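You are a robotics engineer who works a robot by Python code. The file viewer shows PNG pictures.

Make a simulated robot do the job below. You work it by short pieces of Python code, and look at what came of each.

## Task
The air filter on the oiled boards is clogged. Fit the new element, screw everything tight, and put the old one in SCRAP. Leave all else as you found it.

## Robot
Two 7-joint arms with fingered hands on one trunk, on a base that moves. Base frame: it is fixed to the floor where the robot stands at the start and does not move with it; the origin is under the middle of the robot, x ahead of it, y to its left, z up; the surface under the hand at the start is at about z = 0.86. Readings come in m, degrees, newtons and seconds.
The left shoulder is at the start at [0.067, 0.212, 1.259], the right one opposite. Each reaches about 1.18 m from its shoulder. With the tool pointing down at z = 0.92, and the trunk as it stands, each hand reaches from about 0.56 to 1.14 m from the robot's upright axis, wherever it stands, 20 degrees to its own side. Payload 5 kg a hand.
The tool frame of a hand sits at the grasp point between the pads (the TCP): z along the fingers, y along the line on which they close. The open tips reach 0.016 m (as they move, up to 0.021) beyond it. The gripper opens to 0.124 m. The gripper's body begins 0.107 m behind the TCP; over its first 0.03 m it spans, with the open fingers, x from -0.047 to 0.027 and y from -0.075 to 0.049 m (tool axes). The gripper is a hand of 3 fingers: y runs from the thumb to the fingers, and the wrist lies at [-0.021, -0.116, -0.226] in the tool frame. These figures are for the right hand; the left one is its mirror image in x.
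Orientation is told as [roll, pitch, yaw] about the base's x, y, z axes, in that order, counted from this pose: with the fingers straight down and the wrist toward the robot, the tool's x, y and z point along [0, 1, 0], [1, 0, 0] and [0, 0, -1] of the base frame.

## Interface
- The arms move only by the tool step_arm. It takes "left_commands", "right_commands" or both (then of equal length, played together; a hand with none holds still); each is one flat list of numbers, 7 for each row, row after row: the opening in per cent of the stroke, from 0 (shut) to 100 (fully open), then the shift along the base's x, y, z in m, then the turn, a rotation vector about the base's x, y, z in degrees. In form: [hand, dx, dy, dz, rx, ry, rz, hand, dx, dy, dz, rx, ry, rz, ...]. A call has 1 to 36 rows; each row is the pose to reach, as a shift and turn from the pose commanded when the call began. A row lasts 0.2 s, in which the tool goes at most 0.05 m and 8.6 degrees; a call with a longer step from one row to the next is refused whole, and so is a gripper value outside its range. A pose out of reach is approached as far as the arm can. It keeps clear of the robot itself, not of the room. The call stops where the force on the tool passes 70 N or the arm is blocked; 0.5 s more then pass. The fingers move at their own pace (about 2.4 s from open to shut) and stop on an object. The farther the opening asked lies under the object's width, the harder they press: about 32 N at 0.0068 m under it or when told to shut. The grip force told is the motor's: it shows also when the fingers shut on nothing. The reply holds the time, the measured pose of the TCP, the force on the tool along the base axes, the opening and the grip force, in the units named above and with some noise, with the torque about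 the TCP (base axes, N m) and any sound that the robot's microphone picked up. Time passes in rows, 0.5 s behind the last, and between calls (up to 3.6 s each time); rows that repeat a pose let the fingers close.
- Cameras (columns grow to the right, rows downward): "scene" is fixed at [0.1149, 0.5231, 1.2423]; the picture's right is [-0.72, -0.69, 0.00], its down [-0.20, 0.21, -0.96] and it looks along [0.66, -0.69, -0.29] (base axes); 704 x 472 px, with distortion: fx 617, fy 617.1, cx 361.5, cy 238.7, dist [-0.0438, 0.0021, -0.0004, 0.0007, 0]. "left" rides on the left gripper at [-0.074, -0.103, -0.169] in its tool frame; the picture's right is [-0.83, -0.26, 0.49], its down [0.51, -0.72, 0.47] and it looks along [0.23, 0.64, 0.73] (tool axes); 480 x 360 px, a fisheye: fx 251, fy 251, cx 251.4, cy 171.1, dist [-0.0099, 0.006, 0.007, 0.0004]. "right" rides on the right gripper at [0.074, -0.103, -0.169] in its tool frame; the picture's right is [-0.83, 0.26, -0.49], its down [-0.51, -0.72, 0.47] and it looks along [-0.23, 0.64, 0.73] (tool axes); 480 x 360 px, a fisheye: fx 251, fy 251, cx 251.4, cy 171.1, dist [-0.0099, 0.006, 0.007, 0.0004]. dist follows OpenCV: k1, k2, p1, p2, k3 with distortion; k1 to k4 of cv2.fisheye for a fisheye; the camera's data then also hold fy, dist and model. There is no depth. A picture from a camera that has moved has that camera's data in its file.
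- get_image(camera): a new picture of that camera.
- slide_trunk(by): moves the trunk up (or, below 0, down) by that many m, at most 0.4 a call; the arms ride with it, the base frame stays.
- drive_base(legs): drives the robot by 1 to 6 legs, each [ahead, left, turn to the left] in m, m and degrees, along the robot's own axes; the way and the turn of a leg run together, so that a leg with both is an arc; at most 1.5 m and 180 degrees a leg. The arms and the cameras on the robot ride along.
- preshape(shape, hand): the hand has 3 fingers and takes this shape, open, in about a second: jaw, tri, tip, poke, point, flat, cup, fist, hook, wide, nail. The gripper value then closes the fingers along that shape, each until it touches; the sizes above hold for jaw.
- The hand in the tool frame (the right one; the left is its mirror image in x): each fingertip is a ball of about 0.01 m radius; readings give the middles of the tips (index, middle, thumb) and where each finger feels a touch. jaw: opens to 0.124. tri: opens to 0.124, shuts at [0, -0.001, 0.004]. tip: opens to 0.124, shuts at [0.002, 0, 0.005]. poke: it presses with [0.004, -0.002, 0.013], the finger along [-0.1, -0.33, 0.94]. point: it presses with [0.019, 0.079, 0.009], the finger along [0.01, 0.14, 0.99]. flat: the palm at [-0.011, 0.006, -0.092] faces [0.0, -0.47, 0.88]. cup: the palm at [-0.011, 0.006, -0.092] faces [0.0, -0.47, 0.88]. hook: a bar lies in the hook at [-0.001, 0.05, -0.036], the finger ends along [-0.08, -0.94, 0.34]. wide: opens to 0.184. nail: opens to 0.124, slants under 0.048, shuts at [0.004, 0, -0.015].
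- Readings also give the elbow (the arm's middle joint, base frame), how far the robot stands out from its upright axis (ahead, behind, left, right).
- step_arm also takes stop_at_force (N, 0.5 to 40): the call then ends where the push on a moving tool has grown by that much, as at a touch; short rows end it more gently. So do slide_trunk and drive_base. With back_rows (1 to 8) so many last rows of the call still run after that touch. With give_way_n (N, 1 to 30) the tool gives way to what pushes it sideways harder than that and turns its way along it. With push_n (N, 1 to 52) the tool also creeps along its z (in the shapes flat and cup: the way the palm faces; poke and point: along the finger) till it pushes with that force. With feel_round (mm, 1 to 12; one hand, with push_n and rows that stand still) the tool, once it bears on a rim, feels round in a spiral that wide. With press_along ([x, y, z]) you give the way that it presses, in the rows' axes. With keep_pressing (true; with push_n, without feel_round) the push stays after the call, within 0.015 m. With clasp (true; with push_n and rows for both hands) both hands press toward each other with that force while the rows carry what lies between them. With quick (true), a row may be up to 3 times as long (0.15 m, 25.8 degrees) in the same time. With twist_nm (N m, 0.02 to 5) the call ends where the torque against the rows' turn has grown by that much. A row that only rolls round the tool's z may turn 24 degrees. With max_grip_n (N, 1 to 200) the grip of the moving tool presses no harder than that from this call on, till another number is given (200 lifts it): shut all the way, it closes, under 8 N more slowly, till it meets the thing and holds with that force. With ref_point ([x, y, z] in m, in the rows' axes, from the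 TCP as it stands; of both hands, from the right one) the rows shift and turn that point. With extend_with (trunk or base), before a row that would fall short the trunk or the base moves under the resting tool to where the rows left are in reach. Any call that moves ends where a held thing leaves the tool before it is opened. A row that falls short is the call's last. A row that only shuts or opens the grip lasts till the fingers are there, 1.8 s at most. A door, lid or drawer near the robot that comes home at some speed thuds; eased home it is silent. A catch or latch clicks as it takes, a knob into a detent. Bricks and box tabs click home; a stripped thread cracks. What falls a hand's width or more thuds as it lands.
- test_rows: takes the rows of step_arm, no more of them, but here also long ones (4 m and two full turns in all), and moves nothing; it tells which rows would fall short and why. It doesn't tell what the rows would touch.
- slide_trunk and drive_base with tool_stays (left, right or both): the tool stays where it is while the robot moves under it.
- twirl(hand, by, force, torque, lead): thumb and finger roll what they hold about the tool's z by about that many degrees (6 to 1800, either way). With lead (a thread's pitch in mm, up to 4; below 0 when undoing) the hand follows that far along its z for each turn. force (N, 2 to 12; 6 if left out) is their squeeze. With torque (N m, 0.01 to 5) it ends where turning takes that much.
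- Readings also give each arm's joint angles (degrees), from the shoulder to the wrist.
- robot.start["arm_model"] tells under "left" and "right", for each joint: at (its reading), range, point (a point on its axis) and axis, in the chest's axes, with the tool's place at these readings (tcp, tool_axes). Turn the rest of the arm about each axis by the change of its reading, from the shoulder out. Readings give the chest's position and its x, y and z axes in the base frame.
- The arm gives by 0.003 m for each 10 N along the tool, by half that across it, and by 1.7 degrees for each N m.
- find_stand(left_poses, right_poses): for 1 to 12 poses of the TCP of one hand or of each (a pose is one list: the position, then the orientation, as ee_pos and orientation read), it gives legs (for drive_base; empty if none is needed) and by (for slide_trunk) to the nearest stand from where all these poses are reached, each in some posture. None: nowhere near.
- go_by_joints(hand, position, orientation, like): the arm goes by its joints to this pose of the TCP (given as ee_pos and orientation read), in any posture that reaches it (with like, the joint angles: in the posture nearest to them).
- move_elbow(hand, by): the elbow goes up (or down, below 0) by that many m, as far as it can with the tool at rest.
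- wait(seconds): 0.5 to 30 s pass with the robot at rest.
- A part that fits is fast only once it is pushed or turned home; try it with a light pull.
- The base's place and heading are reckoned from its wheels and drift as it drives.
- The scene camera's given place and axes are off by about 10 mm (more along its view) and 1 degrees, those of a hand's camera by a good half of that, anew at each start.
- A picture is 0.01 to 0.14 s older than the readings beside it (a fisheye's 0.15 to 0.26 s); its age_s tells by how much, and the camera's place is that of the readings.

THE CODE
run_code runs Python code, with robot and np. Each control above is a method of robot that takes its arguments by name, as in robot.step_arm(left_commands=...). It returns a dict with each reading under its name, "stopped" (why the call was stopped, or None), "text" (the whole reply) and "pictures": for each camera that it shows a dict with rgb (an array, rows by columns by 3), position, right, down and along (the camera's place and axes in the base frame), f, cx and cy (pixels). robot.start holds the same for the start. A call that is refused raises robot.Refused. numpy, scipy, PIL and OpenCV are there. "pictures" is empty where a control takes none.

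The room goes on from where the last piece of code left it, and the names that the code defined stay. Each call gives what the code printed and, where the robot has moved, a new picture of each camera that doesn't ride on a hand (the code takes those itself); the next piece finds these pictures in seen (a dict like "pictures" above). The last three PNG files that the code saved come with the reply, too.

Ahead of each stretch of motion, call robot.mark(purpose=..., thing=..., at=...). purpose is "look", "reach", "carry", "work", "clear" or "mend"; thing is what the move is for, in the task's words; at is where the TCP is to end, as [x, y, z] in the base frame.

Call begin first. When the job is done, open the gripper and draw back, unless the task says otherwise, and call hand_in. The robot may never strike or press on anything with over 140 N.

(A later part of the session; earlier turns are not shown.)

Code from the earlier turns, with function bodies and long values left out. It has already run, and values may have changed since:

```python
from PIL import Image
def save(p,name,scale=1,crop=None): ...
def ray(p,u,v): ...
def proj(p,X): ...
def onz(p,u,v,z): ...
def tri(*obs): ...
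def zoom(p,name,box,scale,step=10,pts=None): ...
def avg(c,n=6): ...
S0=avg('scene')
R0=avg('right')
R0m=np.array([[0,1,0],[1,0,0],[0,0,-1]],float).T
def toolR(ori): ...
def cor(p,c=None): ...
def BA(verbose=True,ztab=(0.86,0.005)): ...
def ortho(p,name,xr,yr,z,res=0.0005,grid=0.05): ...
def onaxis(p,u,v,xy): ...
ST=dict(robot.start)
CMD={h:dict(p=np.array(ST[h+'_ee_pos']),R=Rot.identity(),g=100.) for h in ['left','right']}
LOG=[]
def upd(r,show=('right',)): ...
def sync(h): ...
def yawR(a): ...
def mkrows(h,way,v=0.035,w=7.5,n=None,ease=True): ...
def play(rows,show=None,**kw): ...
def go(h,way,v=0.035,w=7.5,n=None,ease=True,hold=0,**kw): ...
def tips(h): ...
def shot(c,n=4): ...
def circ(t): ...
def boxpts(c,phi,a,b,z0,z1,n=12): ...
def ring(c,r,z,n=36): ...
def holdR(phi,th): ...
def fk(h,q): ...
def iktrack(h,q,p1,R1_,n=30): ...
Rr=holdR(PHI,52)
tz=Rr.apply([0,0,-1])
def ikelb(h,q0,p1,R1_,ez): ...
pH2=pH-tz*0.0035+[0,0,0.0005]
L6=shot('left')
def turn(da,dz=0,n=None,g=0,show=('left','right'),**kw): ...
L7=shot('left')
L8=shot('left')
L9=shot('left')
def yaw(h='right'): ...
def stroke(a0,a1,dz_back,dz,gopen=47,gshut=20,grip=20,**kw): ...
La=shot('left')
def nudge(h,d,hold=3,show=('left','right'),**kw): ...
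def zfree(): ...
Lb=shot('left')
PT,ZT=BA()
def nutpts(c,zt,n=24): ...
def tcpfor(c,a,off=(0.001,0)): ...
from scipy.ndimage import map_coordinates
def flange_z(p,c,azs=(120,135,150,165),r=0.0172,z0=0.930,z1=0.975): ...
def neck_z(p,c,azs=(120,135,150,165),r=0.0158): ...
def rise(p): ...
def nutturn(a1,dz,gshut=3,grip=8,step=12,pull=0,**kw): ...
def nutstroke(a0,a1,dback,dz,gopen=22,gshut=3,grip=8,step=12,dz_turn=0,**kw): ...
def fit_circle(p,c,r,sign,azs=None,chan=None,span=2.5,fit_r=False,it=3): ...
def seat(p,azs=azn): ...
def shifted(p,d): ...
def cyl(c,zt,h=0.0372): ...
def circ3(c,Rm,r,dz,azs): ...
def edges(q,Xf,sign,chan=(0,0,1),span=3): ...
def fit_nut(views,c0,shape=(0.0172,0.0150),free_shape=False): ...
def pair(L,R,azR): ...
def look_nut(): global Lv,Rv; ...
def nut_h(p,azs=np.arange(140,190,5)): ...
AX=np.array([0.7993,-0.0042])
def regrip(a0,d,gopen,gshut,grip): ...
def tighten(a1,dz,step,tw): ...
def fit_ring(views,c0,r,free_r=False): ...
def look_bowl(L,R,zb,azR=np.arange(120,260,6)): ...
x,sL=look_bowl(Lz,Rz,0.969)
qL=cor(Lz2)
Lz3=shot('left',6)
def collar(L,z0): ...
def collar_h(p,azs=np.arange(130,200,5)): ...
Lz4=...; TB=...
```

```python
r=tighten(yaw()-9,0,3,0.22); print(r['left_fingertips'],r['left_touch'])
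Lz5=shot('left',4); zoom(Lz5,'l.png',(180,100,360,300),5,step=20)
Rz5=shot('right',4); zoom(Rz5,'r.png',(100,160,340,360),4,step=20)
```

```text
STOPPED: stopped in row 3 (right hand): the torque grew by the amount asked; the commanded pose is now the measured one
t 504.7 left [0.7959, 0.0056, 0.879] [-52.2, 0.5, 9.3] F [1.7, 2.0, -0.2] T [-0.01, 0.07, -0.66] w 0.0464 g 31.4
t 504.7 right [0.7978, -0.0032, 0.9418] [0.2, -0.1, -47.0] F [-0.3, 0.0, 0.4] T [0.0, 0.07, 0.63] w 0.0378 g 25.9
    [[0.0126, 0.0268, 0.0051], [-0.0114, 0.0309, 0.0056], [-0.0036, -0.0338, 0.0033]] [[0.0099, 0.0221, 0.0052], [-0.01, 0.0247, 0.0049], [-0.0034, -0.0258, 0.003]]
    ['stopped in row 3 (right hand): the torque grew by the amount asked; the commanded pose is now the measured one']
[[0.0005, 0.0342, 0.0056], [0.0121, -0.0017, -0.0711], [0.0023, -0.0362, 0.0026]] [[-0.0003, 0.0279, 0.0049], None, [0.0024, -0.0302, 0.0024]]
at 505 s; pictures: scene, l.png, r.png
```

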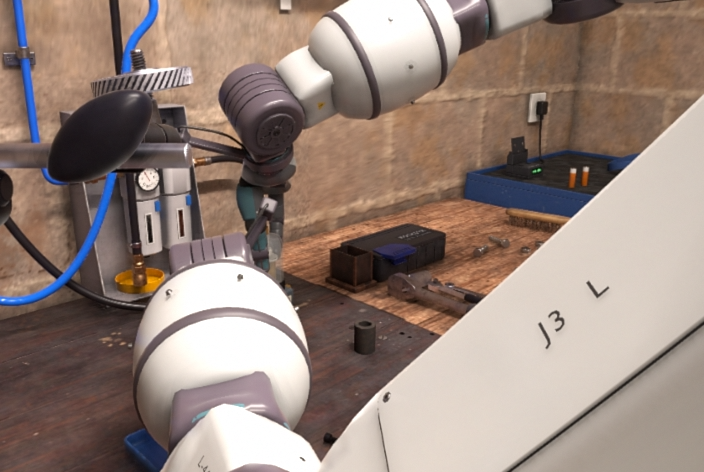

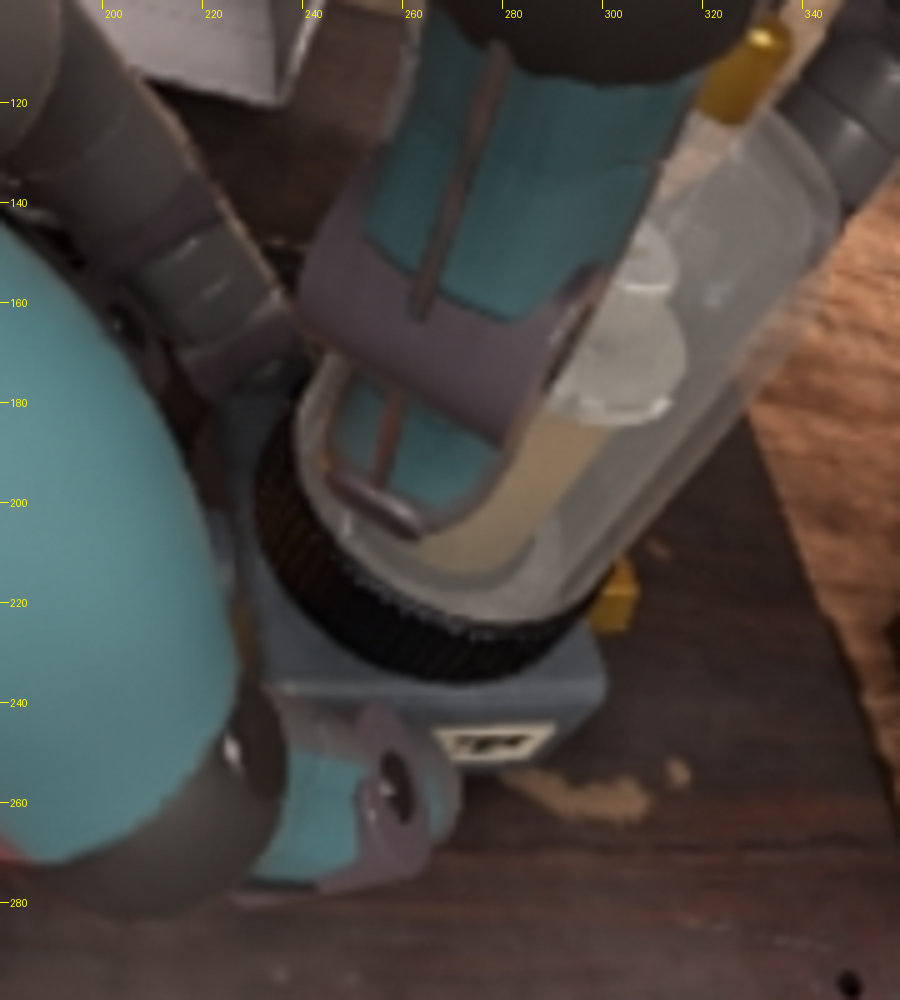

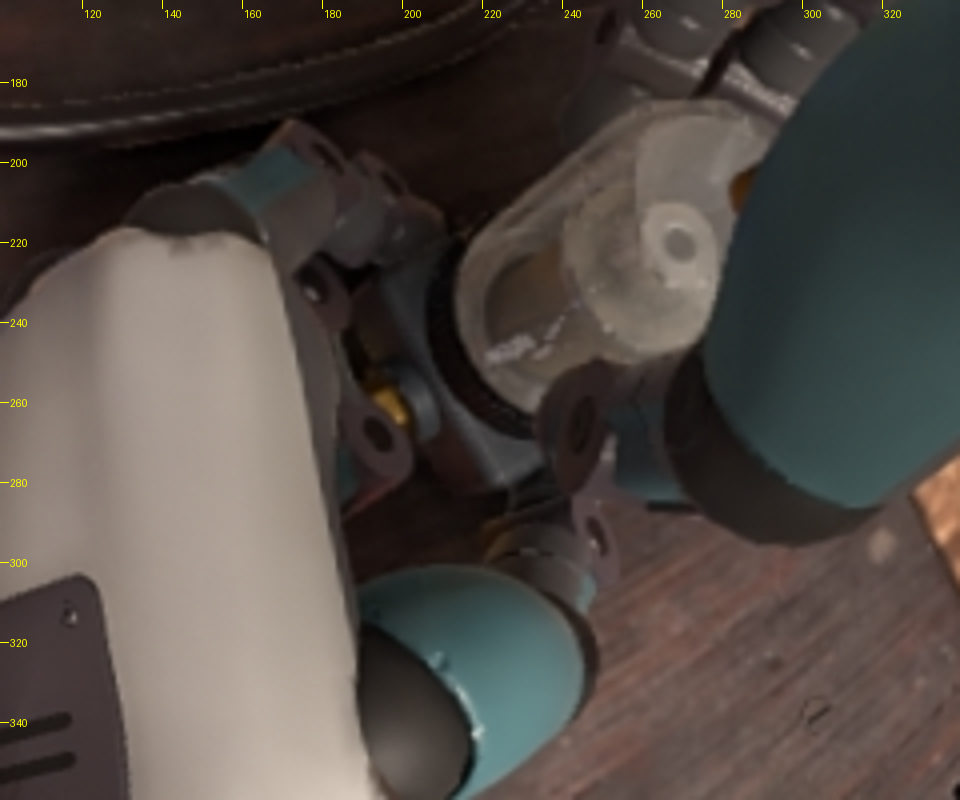

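```python
for tp,th in [((0.78,0.27,1.0),40),((0.79,0.29,0.99),30),((0.78,0.25,1.0),45)]:
    q=iktrack('left',ST['left_joint angles'],np.array(tp),holdR(5,th).as_matrix()@R0m); print(q.round(0),fk('left',q)[2][3:6].round(3).tolist())
TR=np.mean([PT[k] for k in ['tr1','tr2','tr3','tr4']],0); print('tray',TR)
Sy=shot('scene'); o=onz(cor(Sy),364.3,323.5,0.898); print('old',o)
zoom(Sy,'s.png',(320,290,410,380),8,pts=proj(cor(Sy),cyl([0.599,-0.012],0.898)))
```

```text
[ 46.  49. -35.  90.  72. -47.  37.] [[0.232, 0.561, 1.121], [0.375, 0.535, 1.121], [0.651, 0.421, 1.159]]
[ 49.  49. -38.  89.  64. -52.  38.] [[0.248, 0.559, 1.132], [0.391, 0.53, 1.133], [0.663, 0.411, 1.175]]
[ 45.  48. -35.  90.  75. -44.  36.] [[0.23, 0.554, 1.11], [0.374, 0.527, 1.108], [0.649, 0.414, 1.144]]
tray [0.72672911 0.12180058 0.8912949 ]
old [ 0.59968497 -0.00903306  0.898     ]
at 505 s; pictures: s.png
```

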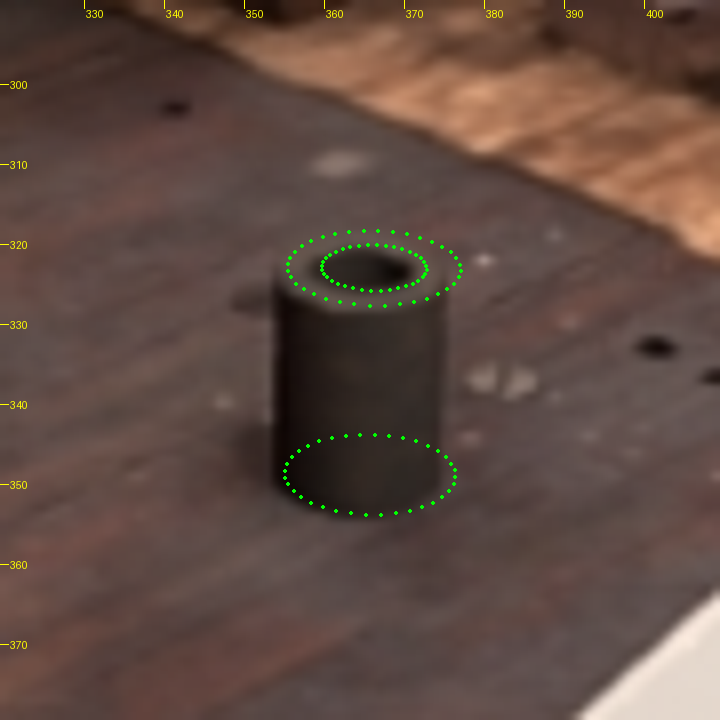

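```python
robot.mark(purpose='clear',thing='air filter',at=[*AX,1.015])
CMD['left']['p']=pH2.copy(); CMD['left']['R']=Rr
sync('right')
pl=CMD['left']['p'].copy(); pr=CMD['right']['p'].copy(); Rr0=CMD['right']['R']
xl=np.array([[58,0,0,0,0,0,0]],float); xr=np.array([[18,0,0,0,0,0,0]],float)
r=play({'left':xl},show=('left','right'))
xl=mkrows('left',[(pl-tz*0.075,Rr,62)],n=7)
xr=np.array([[50,0,0,0,0,0,0]]*7,float)
r=play({'left':xl,'right':xr}); print(r['left_elbow'])
r=upd(robot.move_elbow(hand='left',by=-0.06),('left',)); print(r['left_elbow'])
La=shot('left'); zoom(La,'l.png',(120,100,360,340),4,step=20,pts=proj(cor(La),boxpts(AX,14.5,0.028,0.028,0.861,0.890)))
```

```text
t 506.4 left [0.7959, 0.0083, 0.8821] [-52.2, 0.2, 10.4] F [-1.8, 1.5, 4.4] T [0.13, -0.01, 0.1] w 0.0726 g 0.1
t 506.4 right [0.7979, -0.0026, 0.9418] [0.2, 0.1, -48.1] F [0.7, 0.2, -0.8] T [0.08, 0.06, -0.14] w 0.0381 g 25.9
t 508.3 left [0.7845, 0.0651, 0.9262] [-52.2, 0.4, 10.4] F [0.2, 0.7, -0.3] T [0.01, -0.02, 0.0] w 0.0781 g 0.1
t 508.3 right [0.7977, -0.003, 0.942] [0.3, 0.0, -48.1] F [0.3, 0.4, 0.5] T [0.0, 0.01, -0.02] w 0.0616 g 0.1
[0.2468, 0.4405, 1.013]
t 509.5 left [0.7846, 0.0644, 0.9267] [-52.3, 0.4, 10.3] F [-0.3, -0.3, -0.2] T [0.0, 0.0, 0.01] w 0.0781 g 0.0
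[0.2195, 0.3517, 0.9539]
at 509 s; pictures: scene, l.png
```

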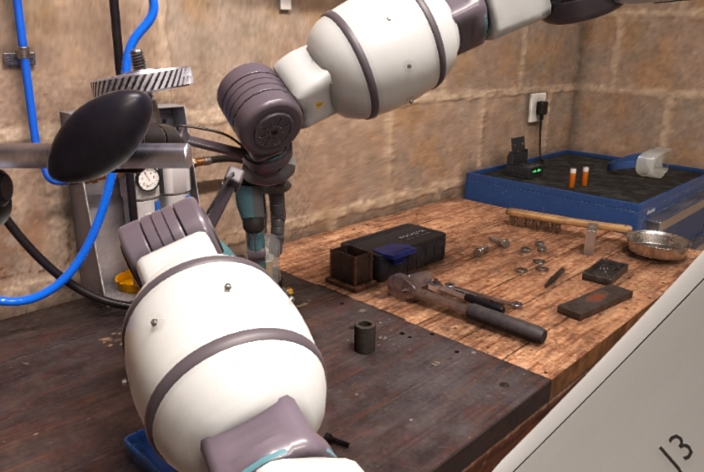

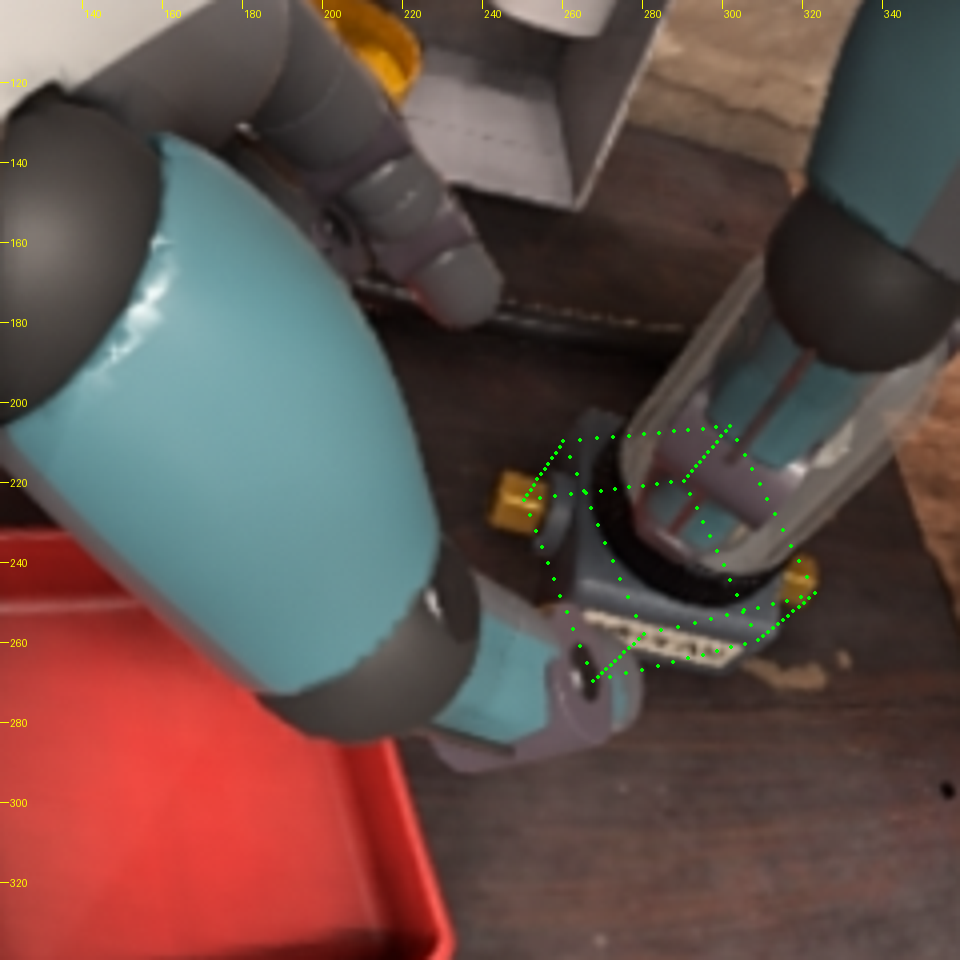

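```python
Ra=shot('right'); La=shot('left')
pl_=onz(cor(La),248.5,225,0.877); pr_=onz(cor(La),319,244,0.877); d=pl_-pr_; print(pl_,pr_,np.degrees(np.arctan2(d[1],d[0]))-90,(pl_+pr_)/2)
a=onz(cor(La),265.5,253.5,0.882); b=onz(cor(La),305,261.5,0.882); d=a-b; print(np.degrees(np.arctan2(d[1],d[0]))-90)
pl_=onz(cor(R0),66,163,0.877); pr_=onz(cor(R0),105,175.7,0.877); d=pl_-pr_; print('at first',np.degrees(np.arctan2(d[1],d[0]))-90,(pl_+pr_)/2)
zoom(La,'l.png',(220,160,360,300),6,step=20,pts=proj(cor(La),boxpts(AX,-13,0.028,0.028,0.861,0.890)))
zoom(Ra,'r.png',(160,160,320,320),6,step=20,pts=proj(cor(Ra),boxpts(AX,-13,0.028,0.028,0.861,0.890)))
```

```text
[0.80745936 0.03925103 0.877     ] [ 0.79153487 -0.04505638  0.877     ] -10.696352103453421 [ 0.79949711 -0.00290267  0.877     ]
-8.955999194556199
at first 16.505742618607115 [ 0.8001993  -0.00381505  0.877     ]
at 509 s; pictures: l.png, r.png
```

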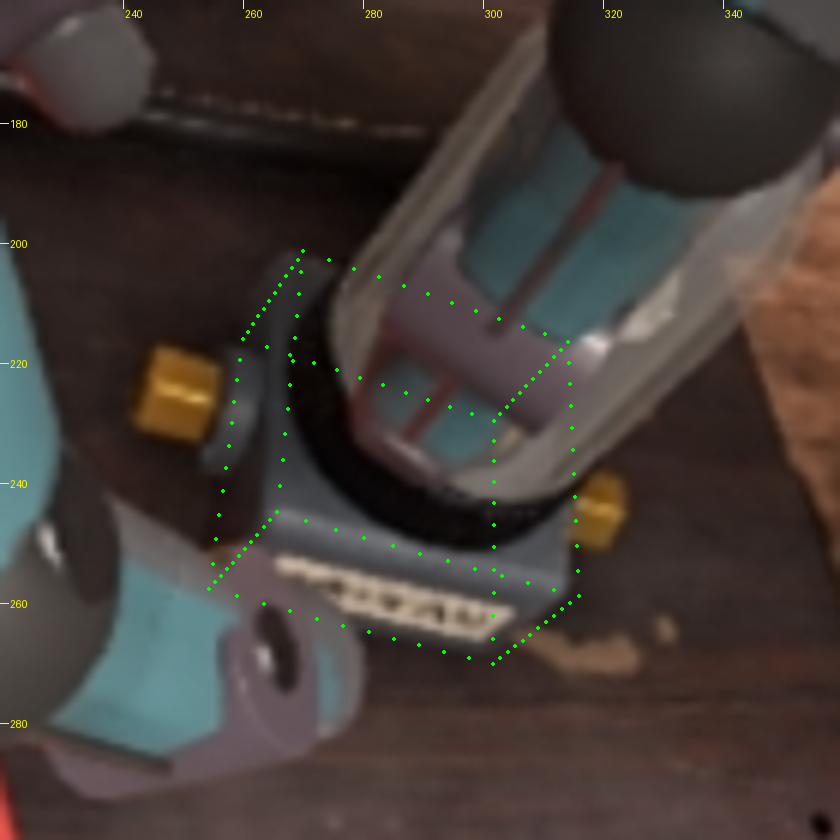

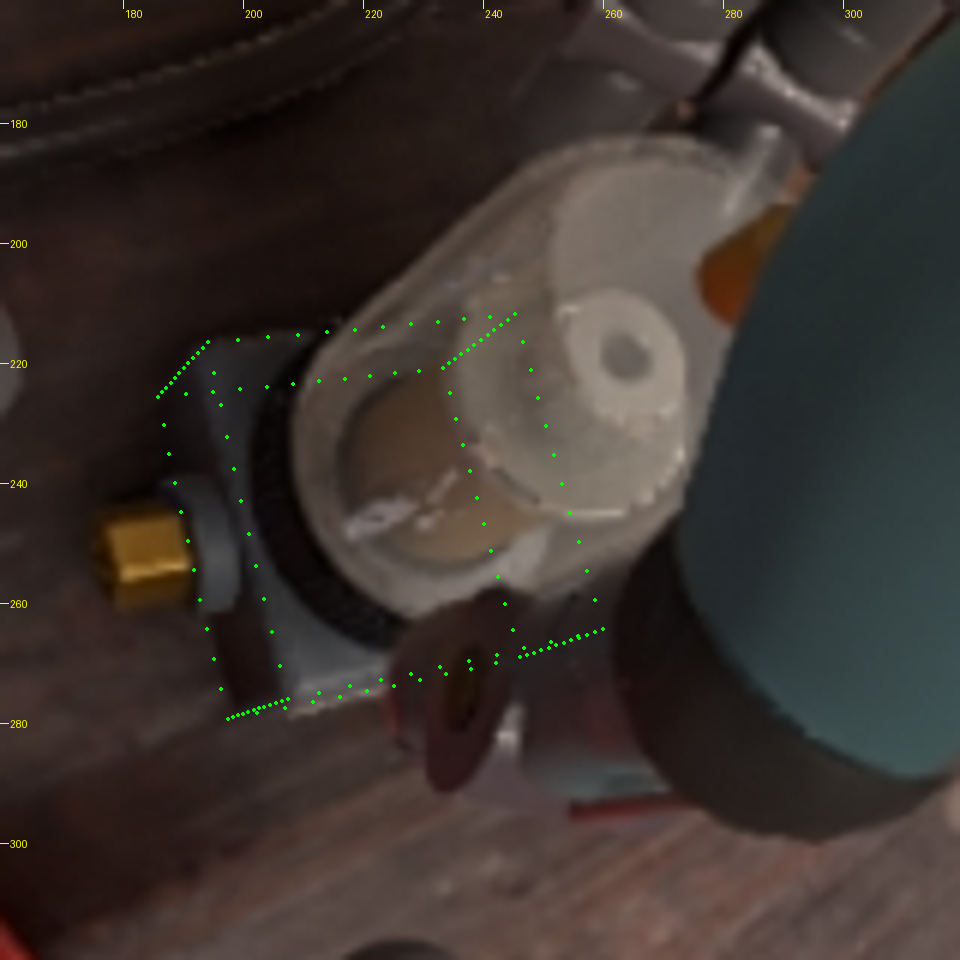

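```python
robot.mark(purpose='mend',thing='air filter (turn back as found)',at=[0.7992,-0.0036,0.9425])
sync('left'); sync('right'); CMD['right']['R']=yawR(-48.1)
xl=mkrows('left',[(CMD['left']['p']+[-0.005,0.09,0.06],holdR(8,34),62),((0.785,0.29,1.05),holdR(0,5),62)],v=0.035)
p=CMD['right']['p'].copy()
r=go('right',[(p+[0.0008,0,0.0003],-48.1,22)],n=1,hold=1,max_grip_n=12)
xr=mkrows('right',[(p+[0.0012,-0.0005,0.0006],-23,22)],n=6)
r=play({'left':xl,'right':xr}); print(r['left_elbow'])
Ra=shot('right'); Sa=shot('scene')
zoom(Ra,'r.png',(160,160,320,320),6,step=20,pts=proj(cor(Ra),boxpts(AX,15,0.028,0.028,0.861,0.890)))
zoom(Sa,'s.png',(200,200,340,340),6)
```

```text
t 510.9 right [0.7994, -0.0032, 0.9423] [0.3, -0.1, -48.1] F [-0.6, 0.9, -0.1] T [0.0, -0.02, -0.02] w 0.0427 g 12.3
t 513.7 left [0.784, 0.2918, 1.0478] [-4.8, 0.3, 0.0] F [-0.1, 0.9, 0.3] T [-0.01, -0.03, 0.02] w 0.0782 g 0.1
t 513.7 right [0.7998, -0.0036, 0.9426] [0.1, -0.3, -23.1] F [0.6, -0.3, 0.3] T [0.02, -0.07, 0.02] w 0.0428 g 12.0
[0.2956, 0.4938, 1.098]
at 514 s; pictures: scene, r.png, s.png
```

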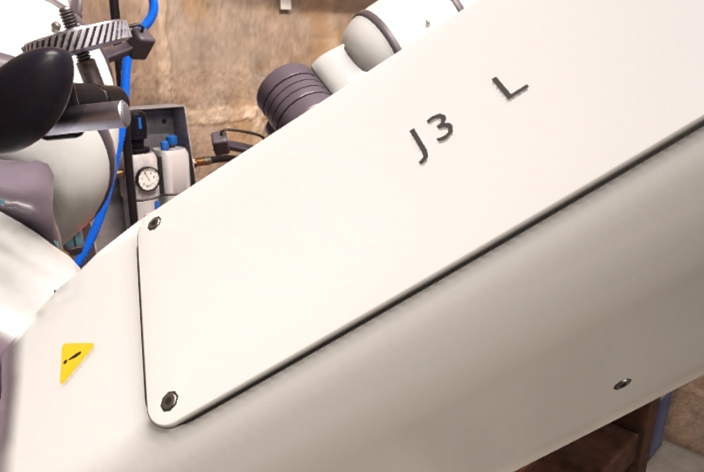

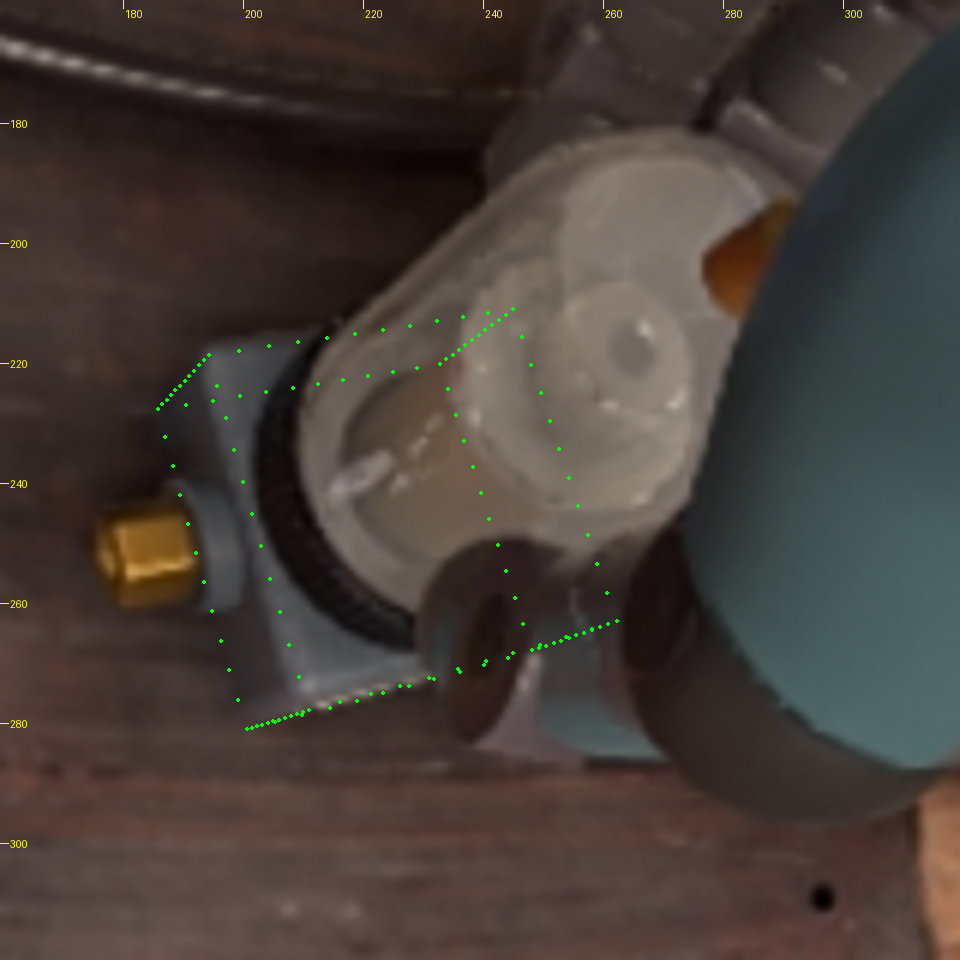

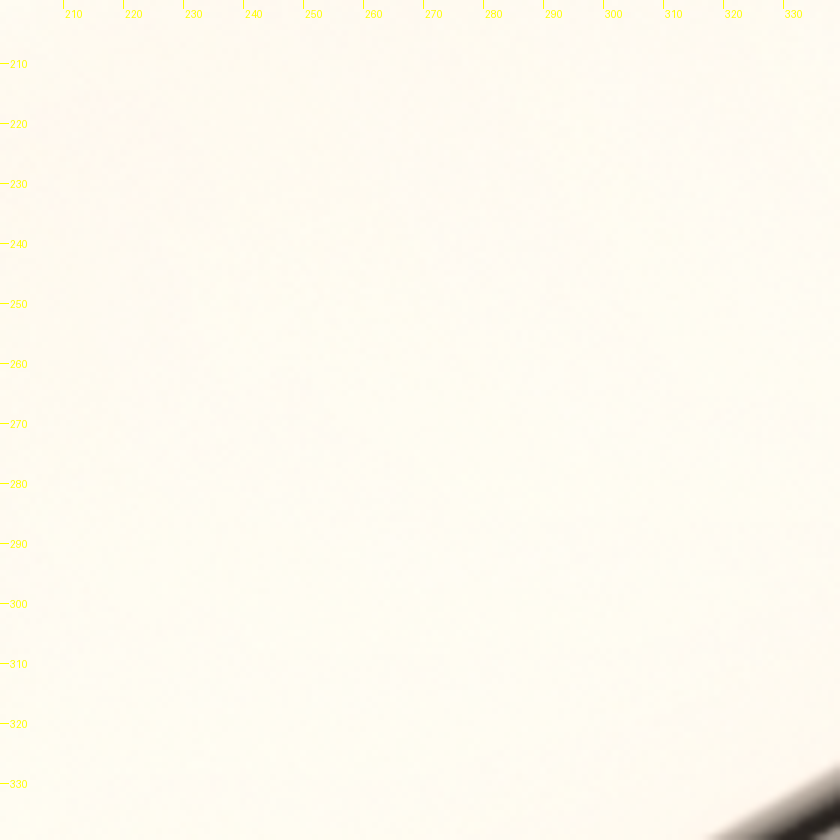

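```python
print(r['text'])
Sb=shot('scene')
a=np.hstack([S0['rgb'][:300,:260],Sb['rgb'][:300,:260]]); Image.fromarray(a).resize((1560,900),Image.BICUBIC).save('s.png')
J=fk('left',ST['left_joint angles'])[2]; print(J.round(3)); 
q=cor(Sb)
for s in np.linspace(0,1,6):
    X=J[4]+(J[5]-J[4])*s; print(X.round(3),proj(q,X).round(0),round((X-q['position'])@q['along'],3))
print(Sb['position'],Sb['along'])
```

```text
clock: 513.7
left_ee_pos: [0.784, 0.2918, 1.0478]
left_orientation: [-4.8, 0.3, 0.0]
left_ft_force: [-0.1, 0.9, 0.3]
left_torque: [-0.01, -0.03, 0.02]
left_gripper_width: 0.0782
left_grasp_force: 0.1
left_shape: tip
left_fingertips: [[0.0001, 0.0477, 0.005], [0.0126, -0.0041, -0.0555], [-0.0002, -0.049, 0.0032]]
left_joint angles: [51.2, 37.9, -26.7, 95.8, 39.4, -81.1, 27.1]
left_elbow: [0.2956, 0.4938, 1.098]
right_ee_pos: [0.7998, -0.0036, 0.9426]
right_orientation: [0.1, -0.3, -23.1]
right_ft_force: [0.6, -0.3, 0.3]
right_torque: [0.02, -0.07, 0.02]
right_gripper_width: 0.0428
right_grasp_force: 12.0
right_shape: tri
right_fingertips: [[0.0113, 0.0298, 0.0055], [-0.0117, 0.0301, 0.0048], [0.0, -0.0342, 0.0035]]
right_touch: [[0.01, 0.0243, 0.0054], [-0.0097, 0.0233, 0.0045], [0.0003, -0.0253, 0.0026]]
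right_joint angles: [100.6, 17.5, -116.1, 83.4, -126.7, 68.5, -75.2]
right_elbow: [0.4813, -0.325, 1.3549]
left joints allow a turn about the tool's z of: [190.0, -150.0]
right joints allow a turn about the tool's z of: [110.0, -60.0]
the left forearm leant on something, up to 19 N
trunk travel left (down, up): [-0.551, 0.013]
robot x, y, heading: [0.0006, 0.0031, -0.0]
stands out: [0.871, 0.26, 0.588, 0.416]
chest position: [-0.0031, 0.0012, 1.3708]
chest axes: [[0.9849, -0.0001, -0.1733], [0.0, 1.0, -0.0007], [0.1733, 0.0007, 0.9849]]
[[0.017 0.129 1.367]
 [0.017 0.213 1.367]
 [0.091 0.301 1.282]
 [0.296 0.494 1.097]
 [0.43  0.456 1.139]
 [0.67  0.332 1.271]
 [0.703 0.328 1.227]]
[0.43  0.456 1.139] [[-34. 269.]] 0.289
[0.478 0.431 1.165] [[-17. 190.]] 0.329
[0.526 0.406 1.192] [[ -4. 129.]] 0.37
[0.574 0.381 1.218] [[ 6. 79.]] 0.41
[0.622 0.356 1.245] [[15. 39.]] 0.451
[0.67  0.332 1.271] [[23.  5.]] 0.491
[0.1149 0.5231 1.2423] [ 0.6618 -0.6904 -0.2922]
at 514 s; pictures: s.png
```

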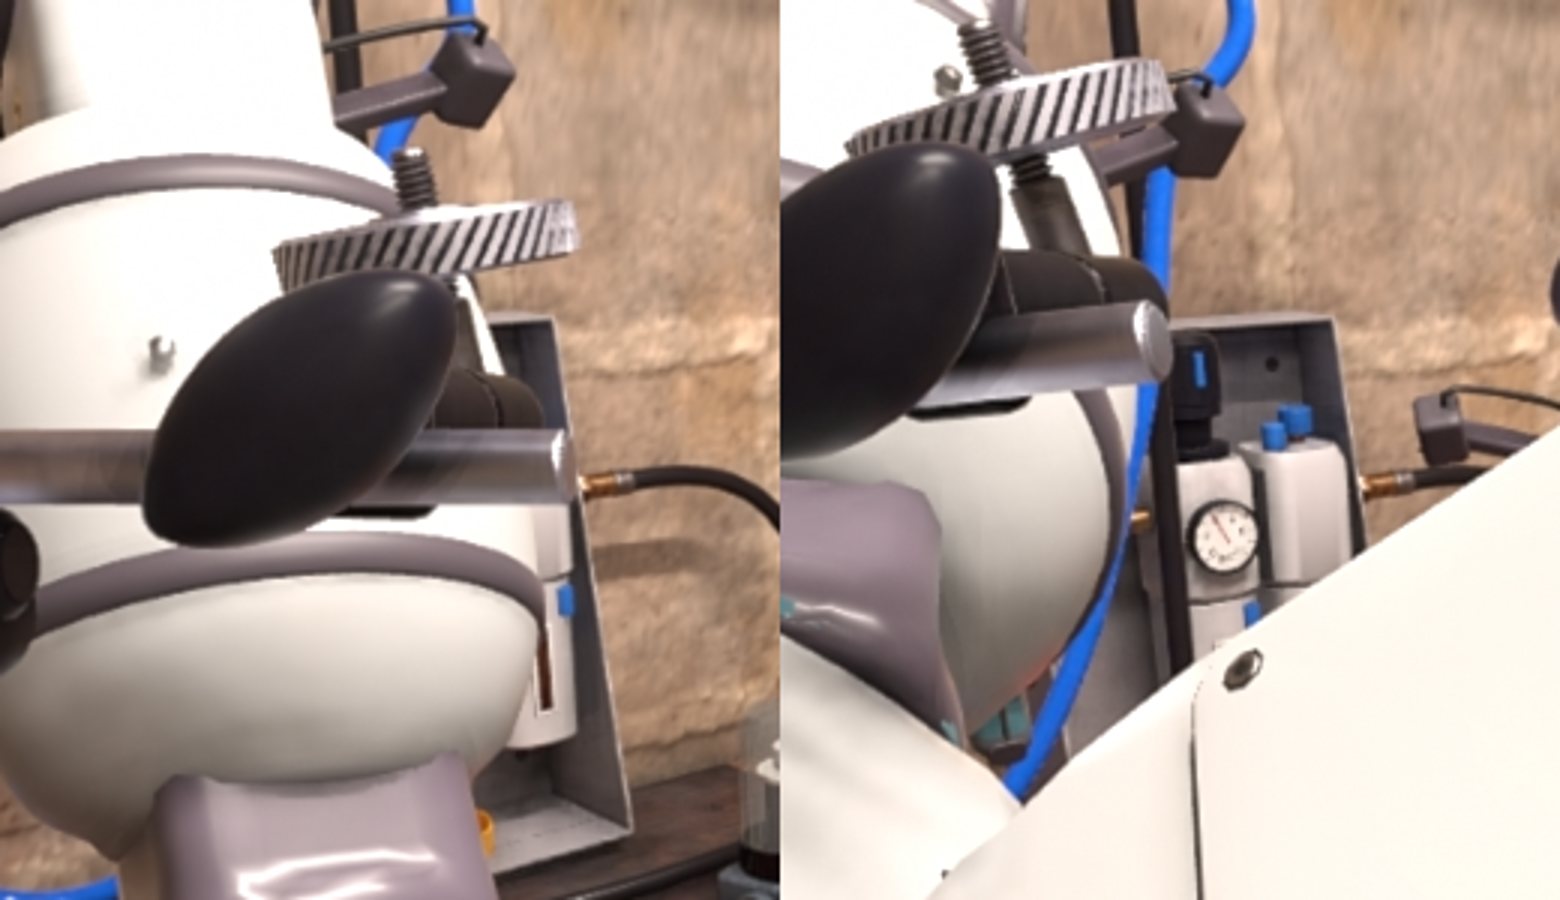

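```python
robot.mark(purpose='mend',thing='stand touched by the left forearm (let it settle)',at=[float(v) for v in ST['left_ee_pos']])
def extra(r): return [l for l in r['text'].split('\n') if not l.startswith(('left','right','clock','trunk','robot','stands','chest'))]
ims=[]
for k in range(2):
    r=upd(robot.move_elbow(hand='left',by=-0.012),('left',)); print(r['left_elbow'],extra(r))
    ims.append(shot('scene',2)['rgb'][:300,:260])
Image.fromarray(np.hstack([S0['rgb'][:300,:260]]+ims)).resize((1560,600),Image.BICUBIC).save('s.png')
```

```text
t 514.4 left [0.7842, 0.2872, 1.0491] [-5.1, 0.2, -0.1] F [0.3, -0.4, -0.4] T [-0.01, -0.05, -0.03] w 0.0782 g 0.1
[0.2964, 0.4816, 1.0887] ['the left forearm leant on something, up to 10 N']
t 515.2 left [0.7848, 0.2895, 1.0477] [-5.1, 0.2, -0.1] F [0.9, 0.6, -0.8] T [-0.01, -0.01, -0.03] w 0.0782 g 0.1
[0.2964, 0.4698, 1.0725] ['the left forearm leant on something, up to 6 N']
at 515 s; pictures: scene, s.png
```

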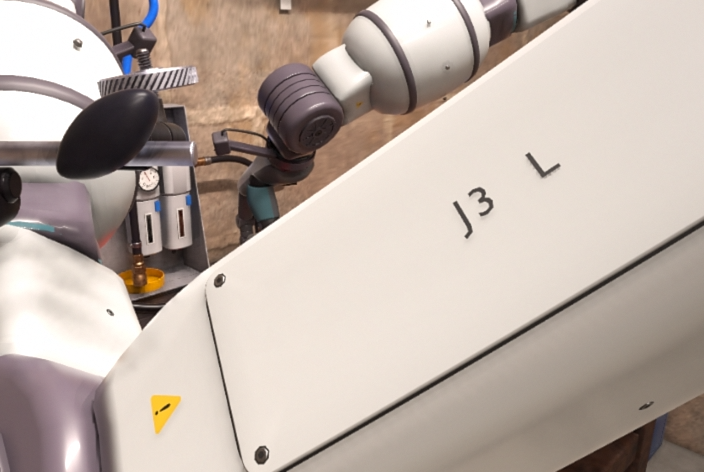

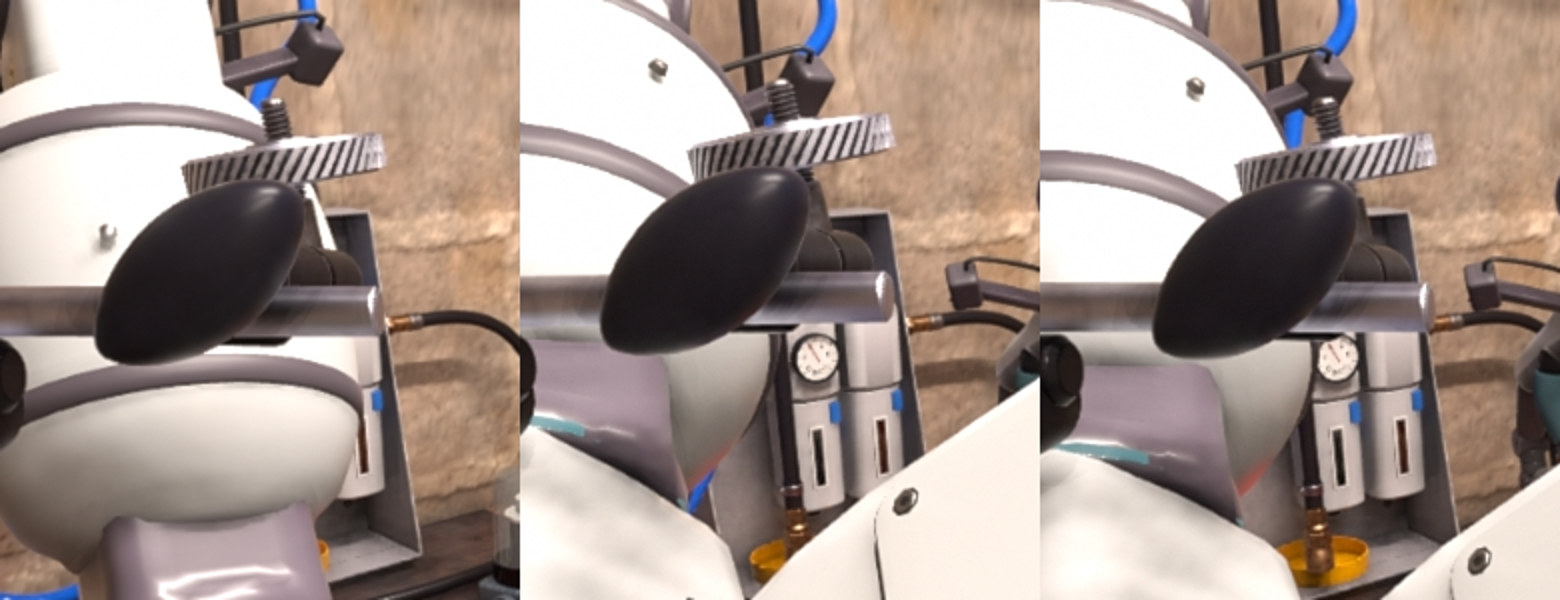

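```python
r=upd(robot.move_elbow(hand='left',by=-0.045),('left',)); print(r['left_elbow'],extra(r))
Sc=shot('scene',3)
Image.fromarray(np.hstack([S0['rgb'][:300,:260],Sc['rgb'][:300,:260]])).resize((1300,750),Image.BICUBIC).save('s.png')
```

```text
t 516.2 left [0.785, 0.2896, 1.0482] [-5.2, 0.1, -0.1] F [-0.6, -0.3, -0.3] T [0.0, 0.02, -0.04] w 0.0782 g 0.1
[0.3026, 0.401, 1.0339] []
at 516 s; pictures: scene, s.png
```

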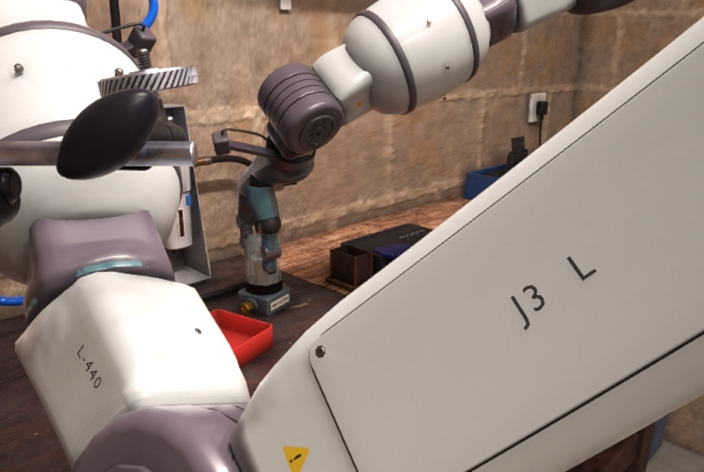

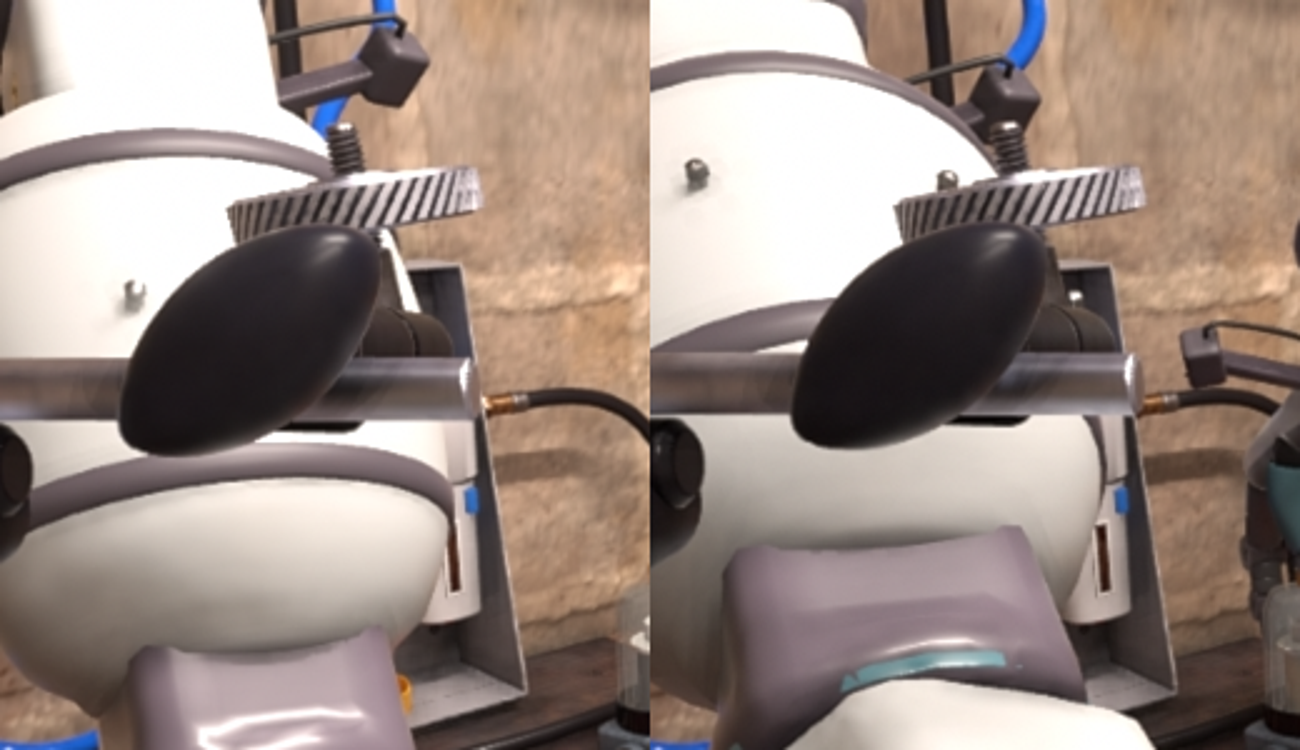

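```python
for x in LOG:
    e=[l for l in extra(x) if not l.startswith('stopped')]
    if e: print(x.get('clock'),e)
sync('right'); CMD['right']['R']=yawR(-23.1); p=CMD['right']['p'].copy(); OS=np.array([0.5992,-0.0112])
robot.mark(purpose='clear',thing='air filter bowl',at=[*AX,1.015])
r=go('right',[(p,-23.1,52)],n=1)
robot.mark(purpose='reach',thing='old element',at=[*OS,0.889])
way=[(p+[0,0,0.04],-21,52),(p+[-0.003,0,0.07],-15,52),((0.74,-0.01,1.02),-2,46),((0.635,-0.011,0.965),15,38),((*OS,0.922),20,37)]
r=go('right',way,v=0.028,hold=1); print(extra(r))
Rb=shot('right',6); Lb=shot('left',4)
zoom(Rb,'r.png',(195,180,305,290),8,pts=proj(cor(Rb),np.vstack([ring(OS,0.014,0.898),ring(OS,0.0085,0.898),tips('right')]))); save(Rb,'r2.png',2)
```

```text
185.0 ['fingers rolled: -340.0', 'strokes: 5']
513.7 ['the left forearm leant on something, up to 19 N']
514.4 ['the left forearm leant on something, up to 10 N']
515.2 ['the left forearm leant on something, up to 6 N']
t 518.3 right [0.8008, -0.0041, 0.9425] [0.0, -0.1, -23.1] F [-0.2, -0.4, -0.3] T [-0.01, 0.0, -0.03] w 0.0636 g 0.0
t 521.4 right [0.5997, -0.0112, 0.922] [0.1, -0.3, 20.0] F [0.6, 1.0, 0.1] T [-0.02, -0.03, -0.01] w 0.0474 g 0.0
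[]
at 521 s; pictures: scene, r.png, r2.png
```

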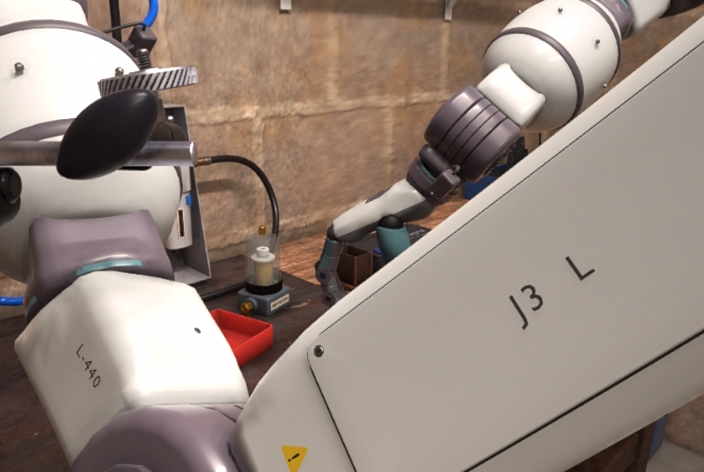

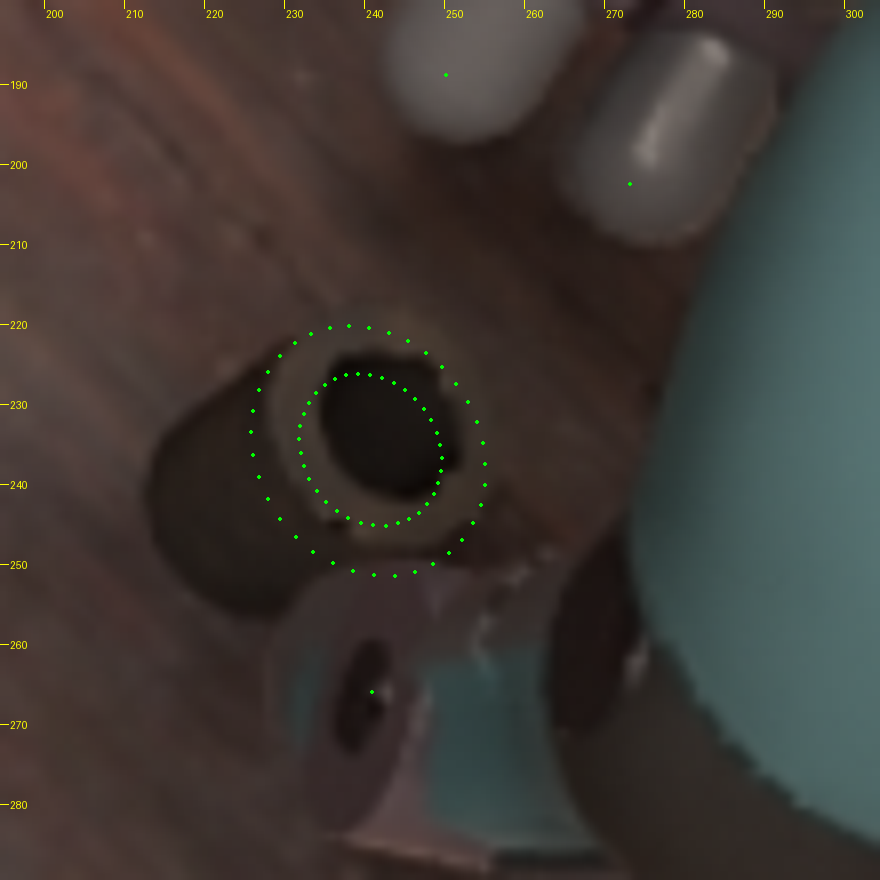

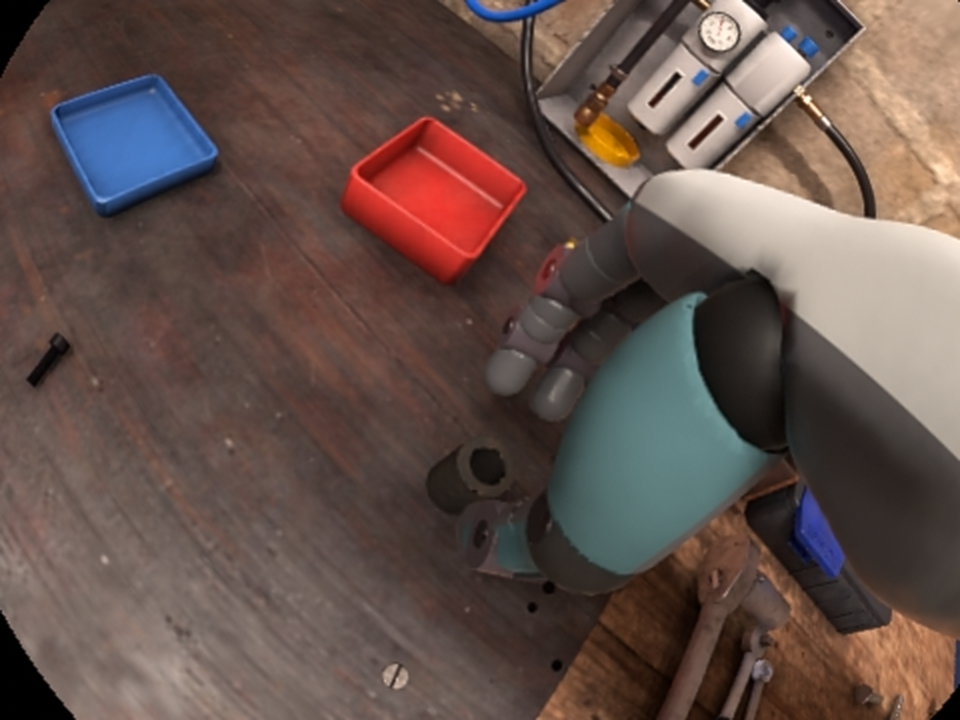

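```python
p=CMD['right']['p']+[0,0,-0.031]
r=go('right',[(p,20,34)],v=0.014)
r=go('right',[(p,20,8)],n=1,hold=2,max_grip_n=10); print(r.get('right_touch'))
assert r['right_gripper_width']>0.015
TRc=TR[:2]
robot.mark(purpose='carry',thing='old element (into SCRAP)',at=[*TRc,0.894])
way=[(p+[0,0,0.02],20,8),((0.635,0.025,0.947),18,8),((0.71,0.105,0.95),14,8),((*TRc,0.93),13,8),((*TRc,0.905),13,8)]
x=mkrows('right',way,v=0.024); t=robot.test_rows(right_commands=x.ravel().tolist())['text']; print(t); assert 'every row' in t
r=play({'right':x}); print(extra(r))
Rb=shot('right',4); Lb=shot('left',4); zoom(Rb,'r.png',(130,130,340,330),4,step=20); zoom(Lb,'l.png',(300,100,480,330),4,step=20)
```

```text
t 522.6 right [0.6005, -0.0122, 0.8926] [0.1, -0.2, 20.0] F [-0.1, 0.2, 0.9] T [0.0, -0.01, 0.01] w 0.0431 g 0.1
t 524.1 right [0.6003, -0.0121, 0.8923] [0.1, -0.2, 20.0] F [-0.2, -0.6, -0.5] T [0.01, -0.02, 0.02] w 0.0215 g 10.1
[[0.0068, 0.0129, 0.0053], [-0.0081, 0.0124, 0.0037], [0.0008, -0.0128, 0.0028]]
every row is in reach
right fingertips at the last pose, as now bent (base frame): [[0.743, 0.138, 0.901], [0.749, 0.114, 0.902], [0.708, 0.118, 0.903]]
t 527.1 right [0.7277, 0.122, 0.905] [0.0, -0.1, 13.3] F [0.7, 0.2, -0.4] T [0.0, -0.02, 0.0] w 0.021 g 9.9
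[]
at 527 s; pictures: scene, r.png, l.png
```

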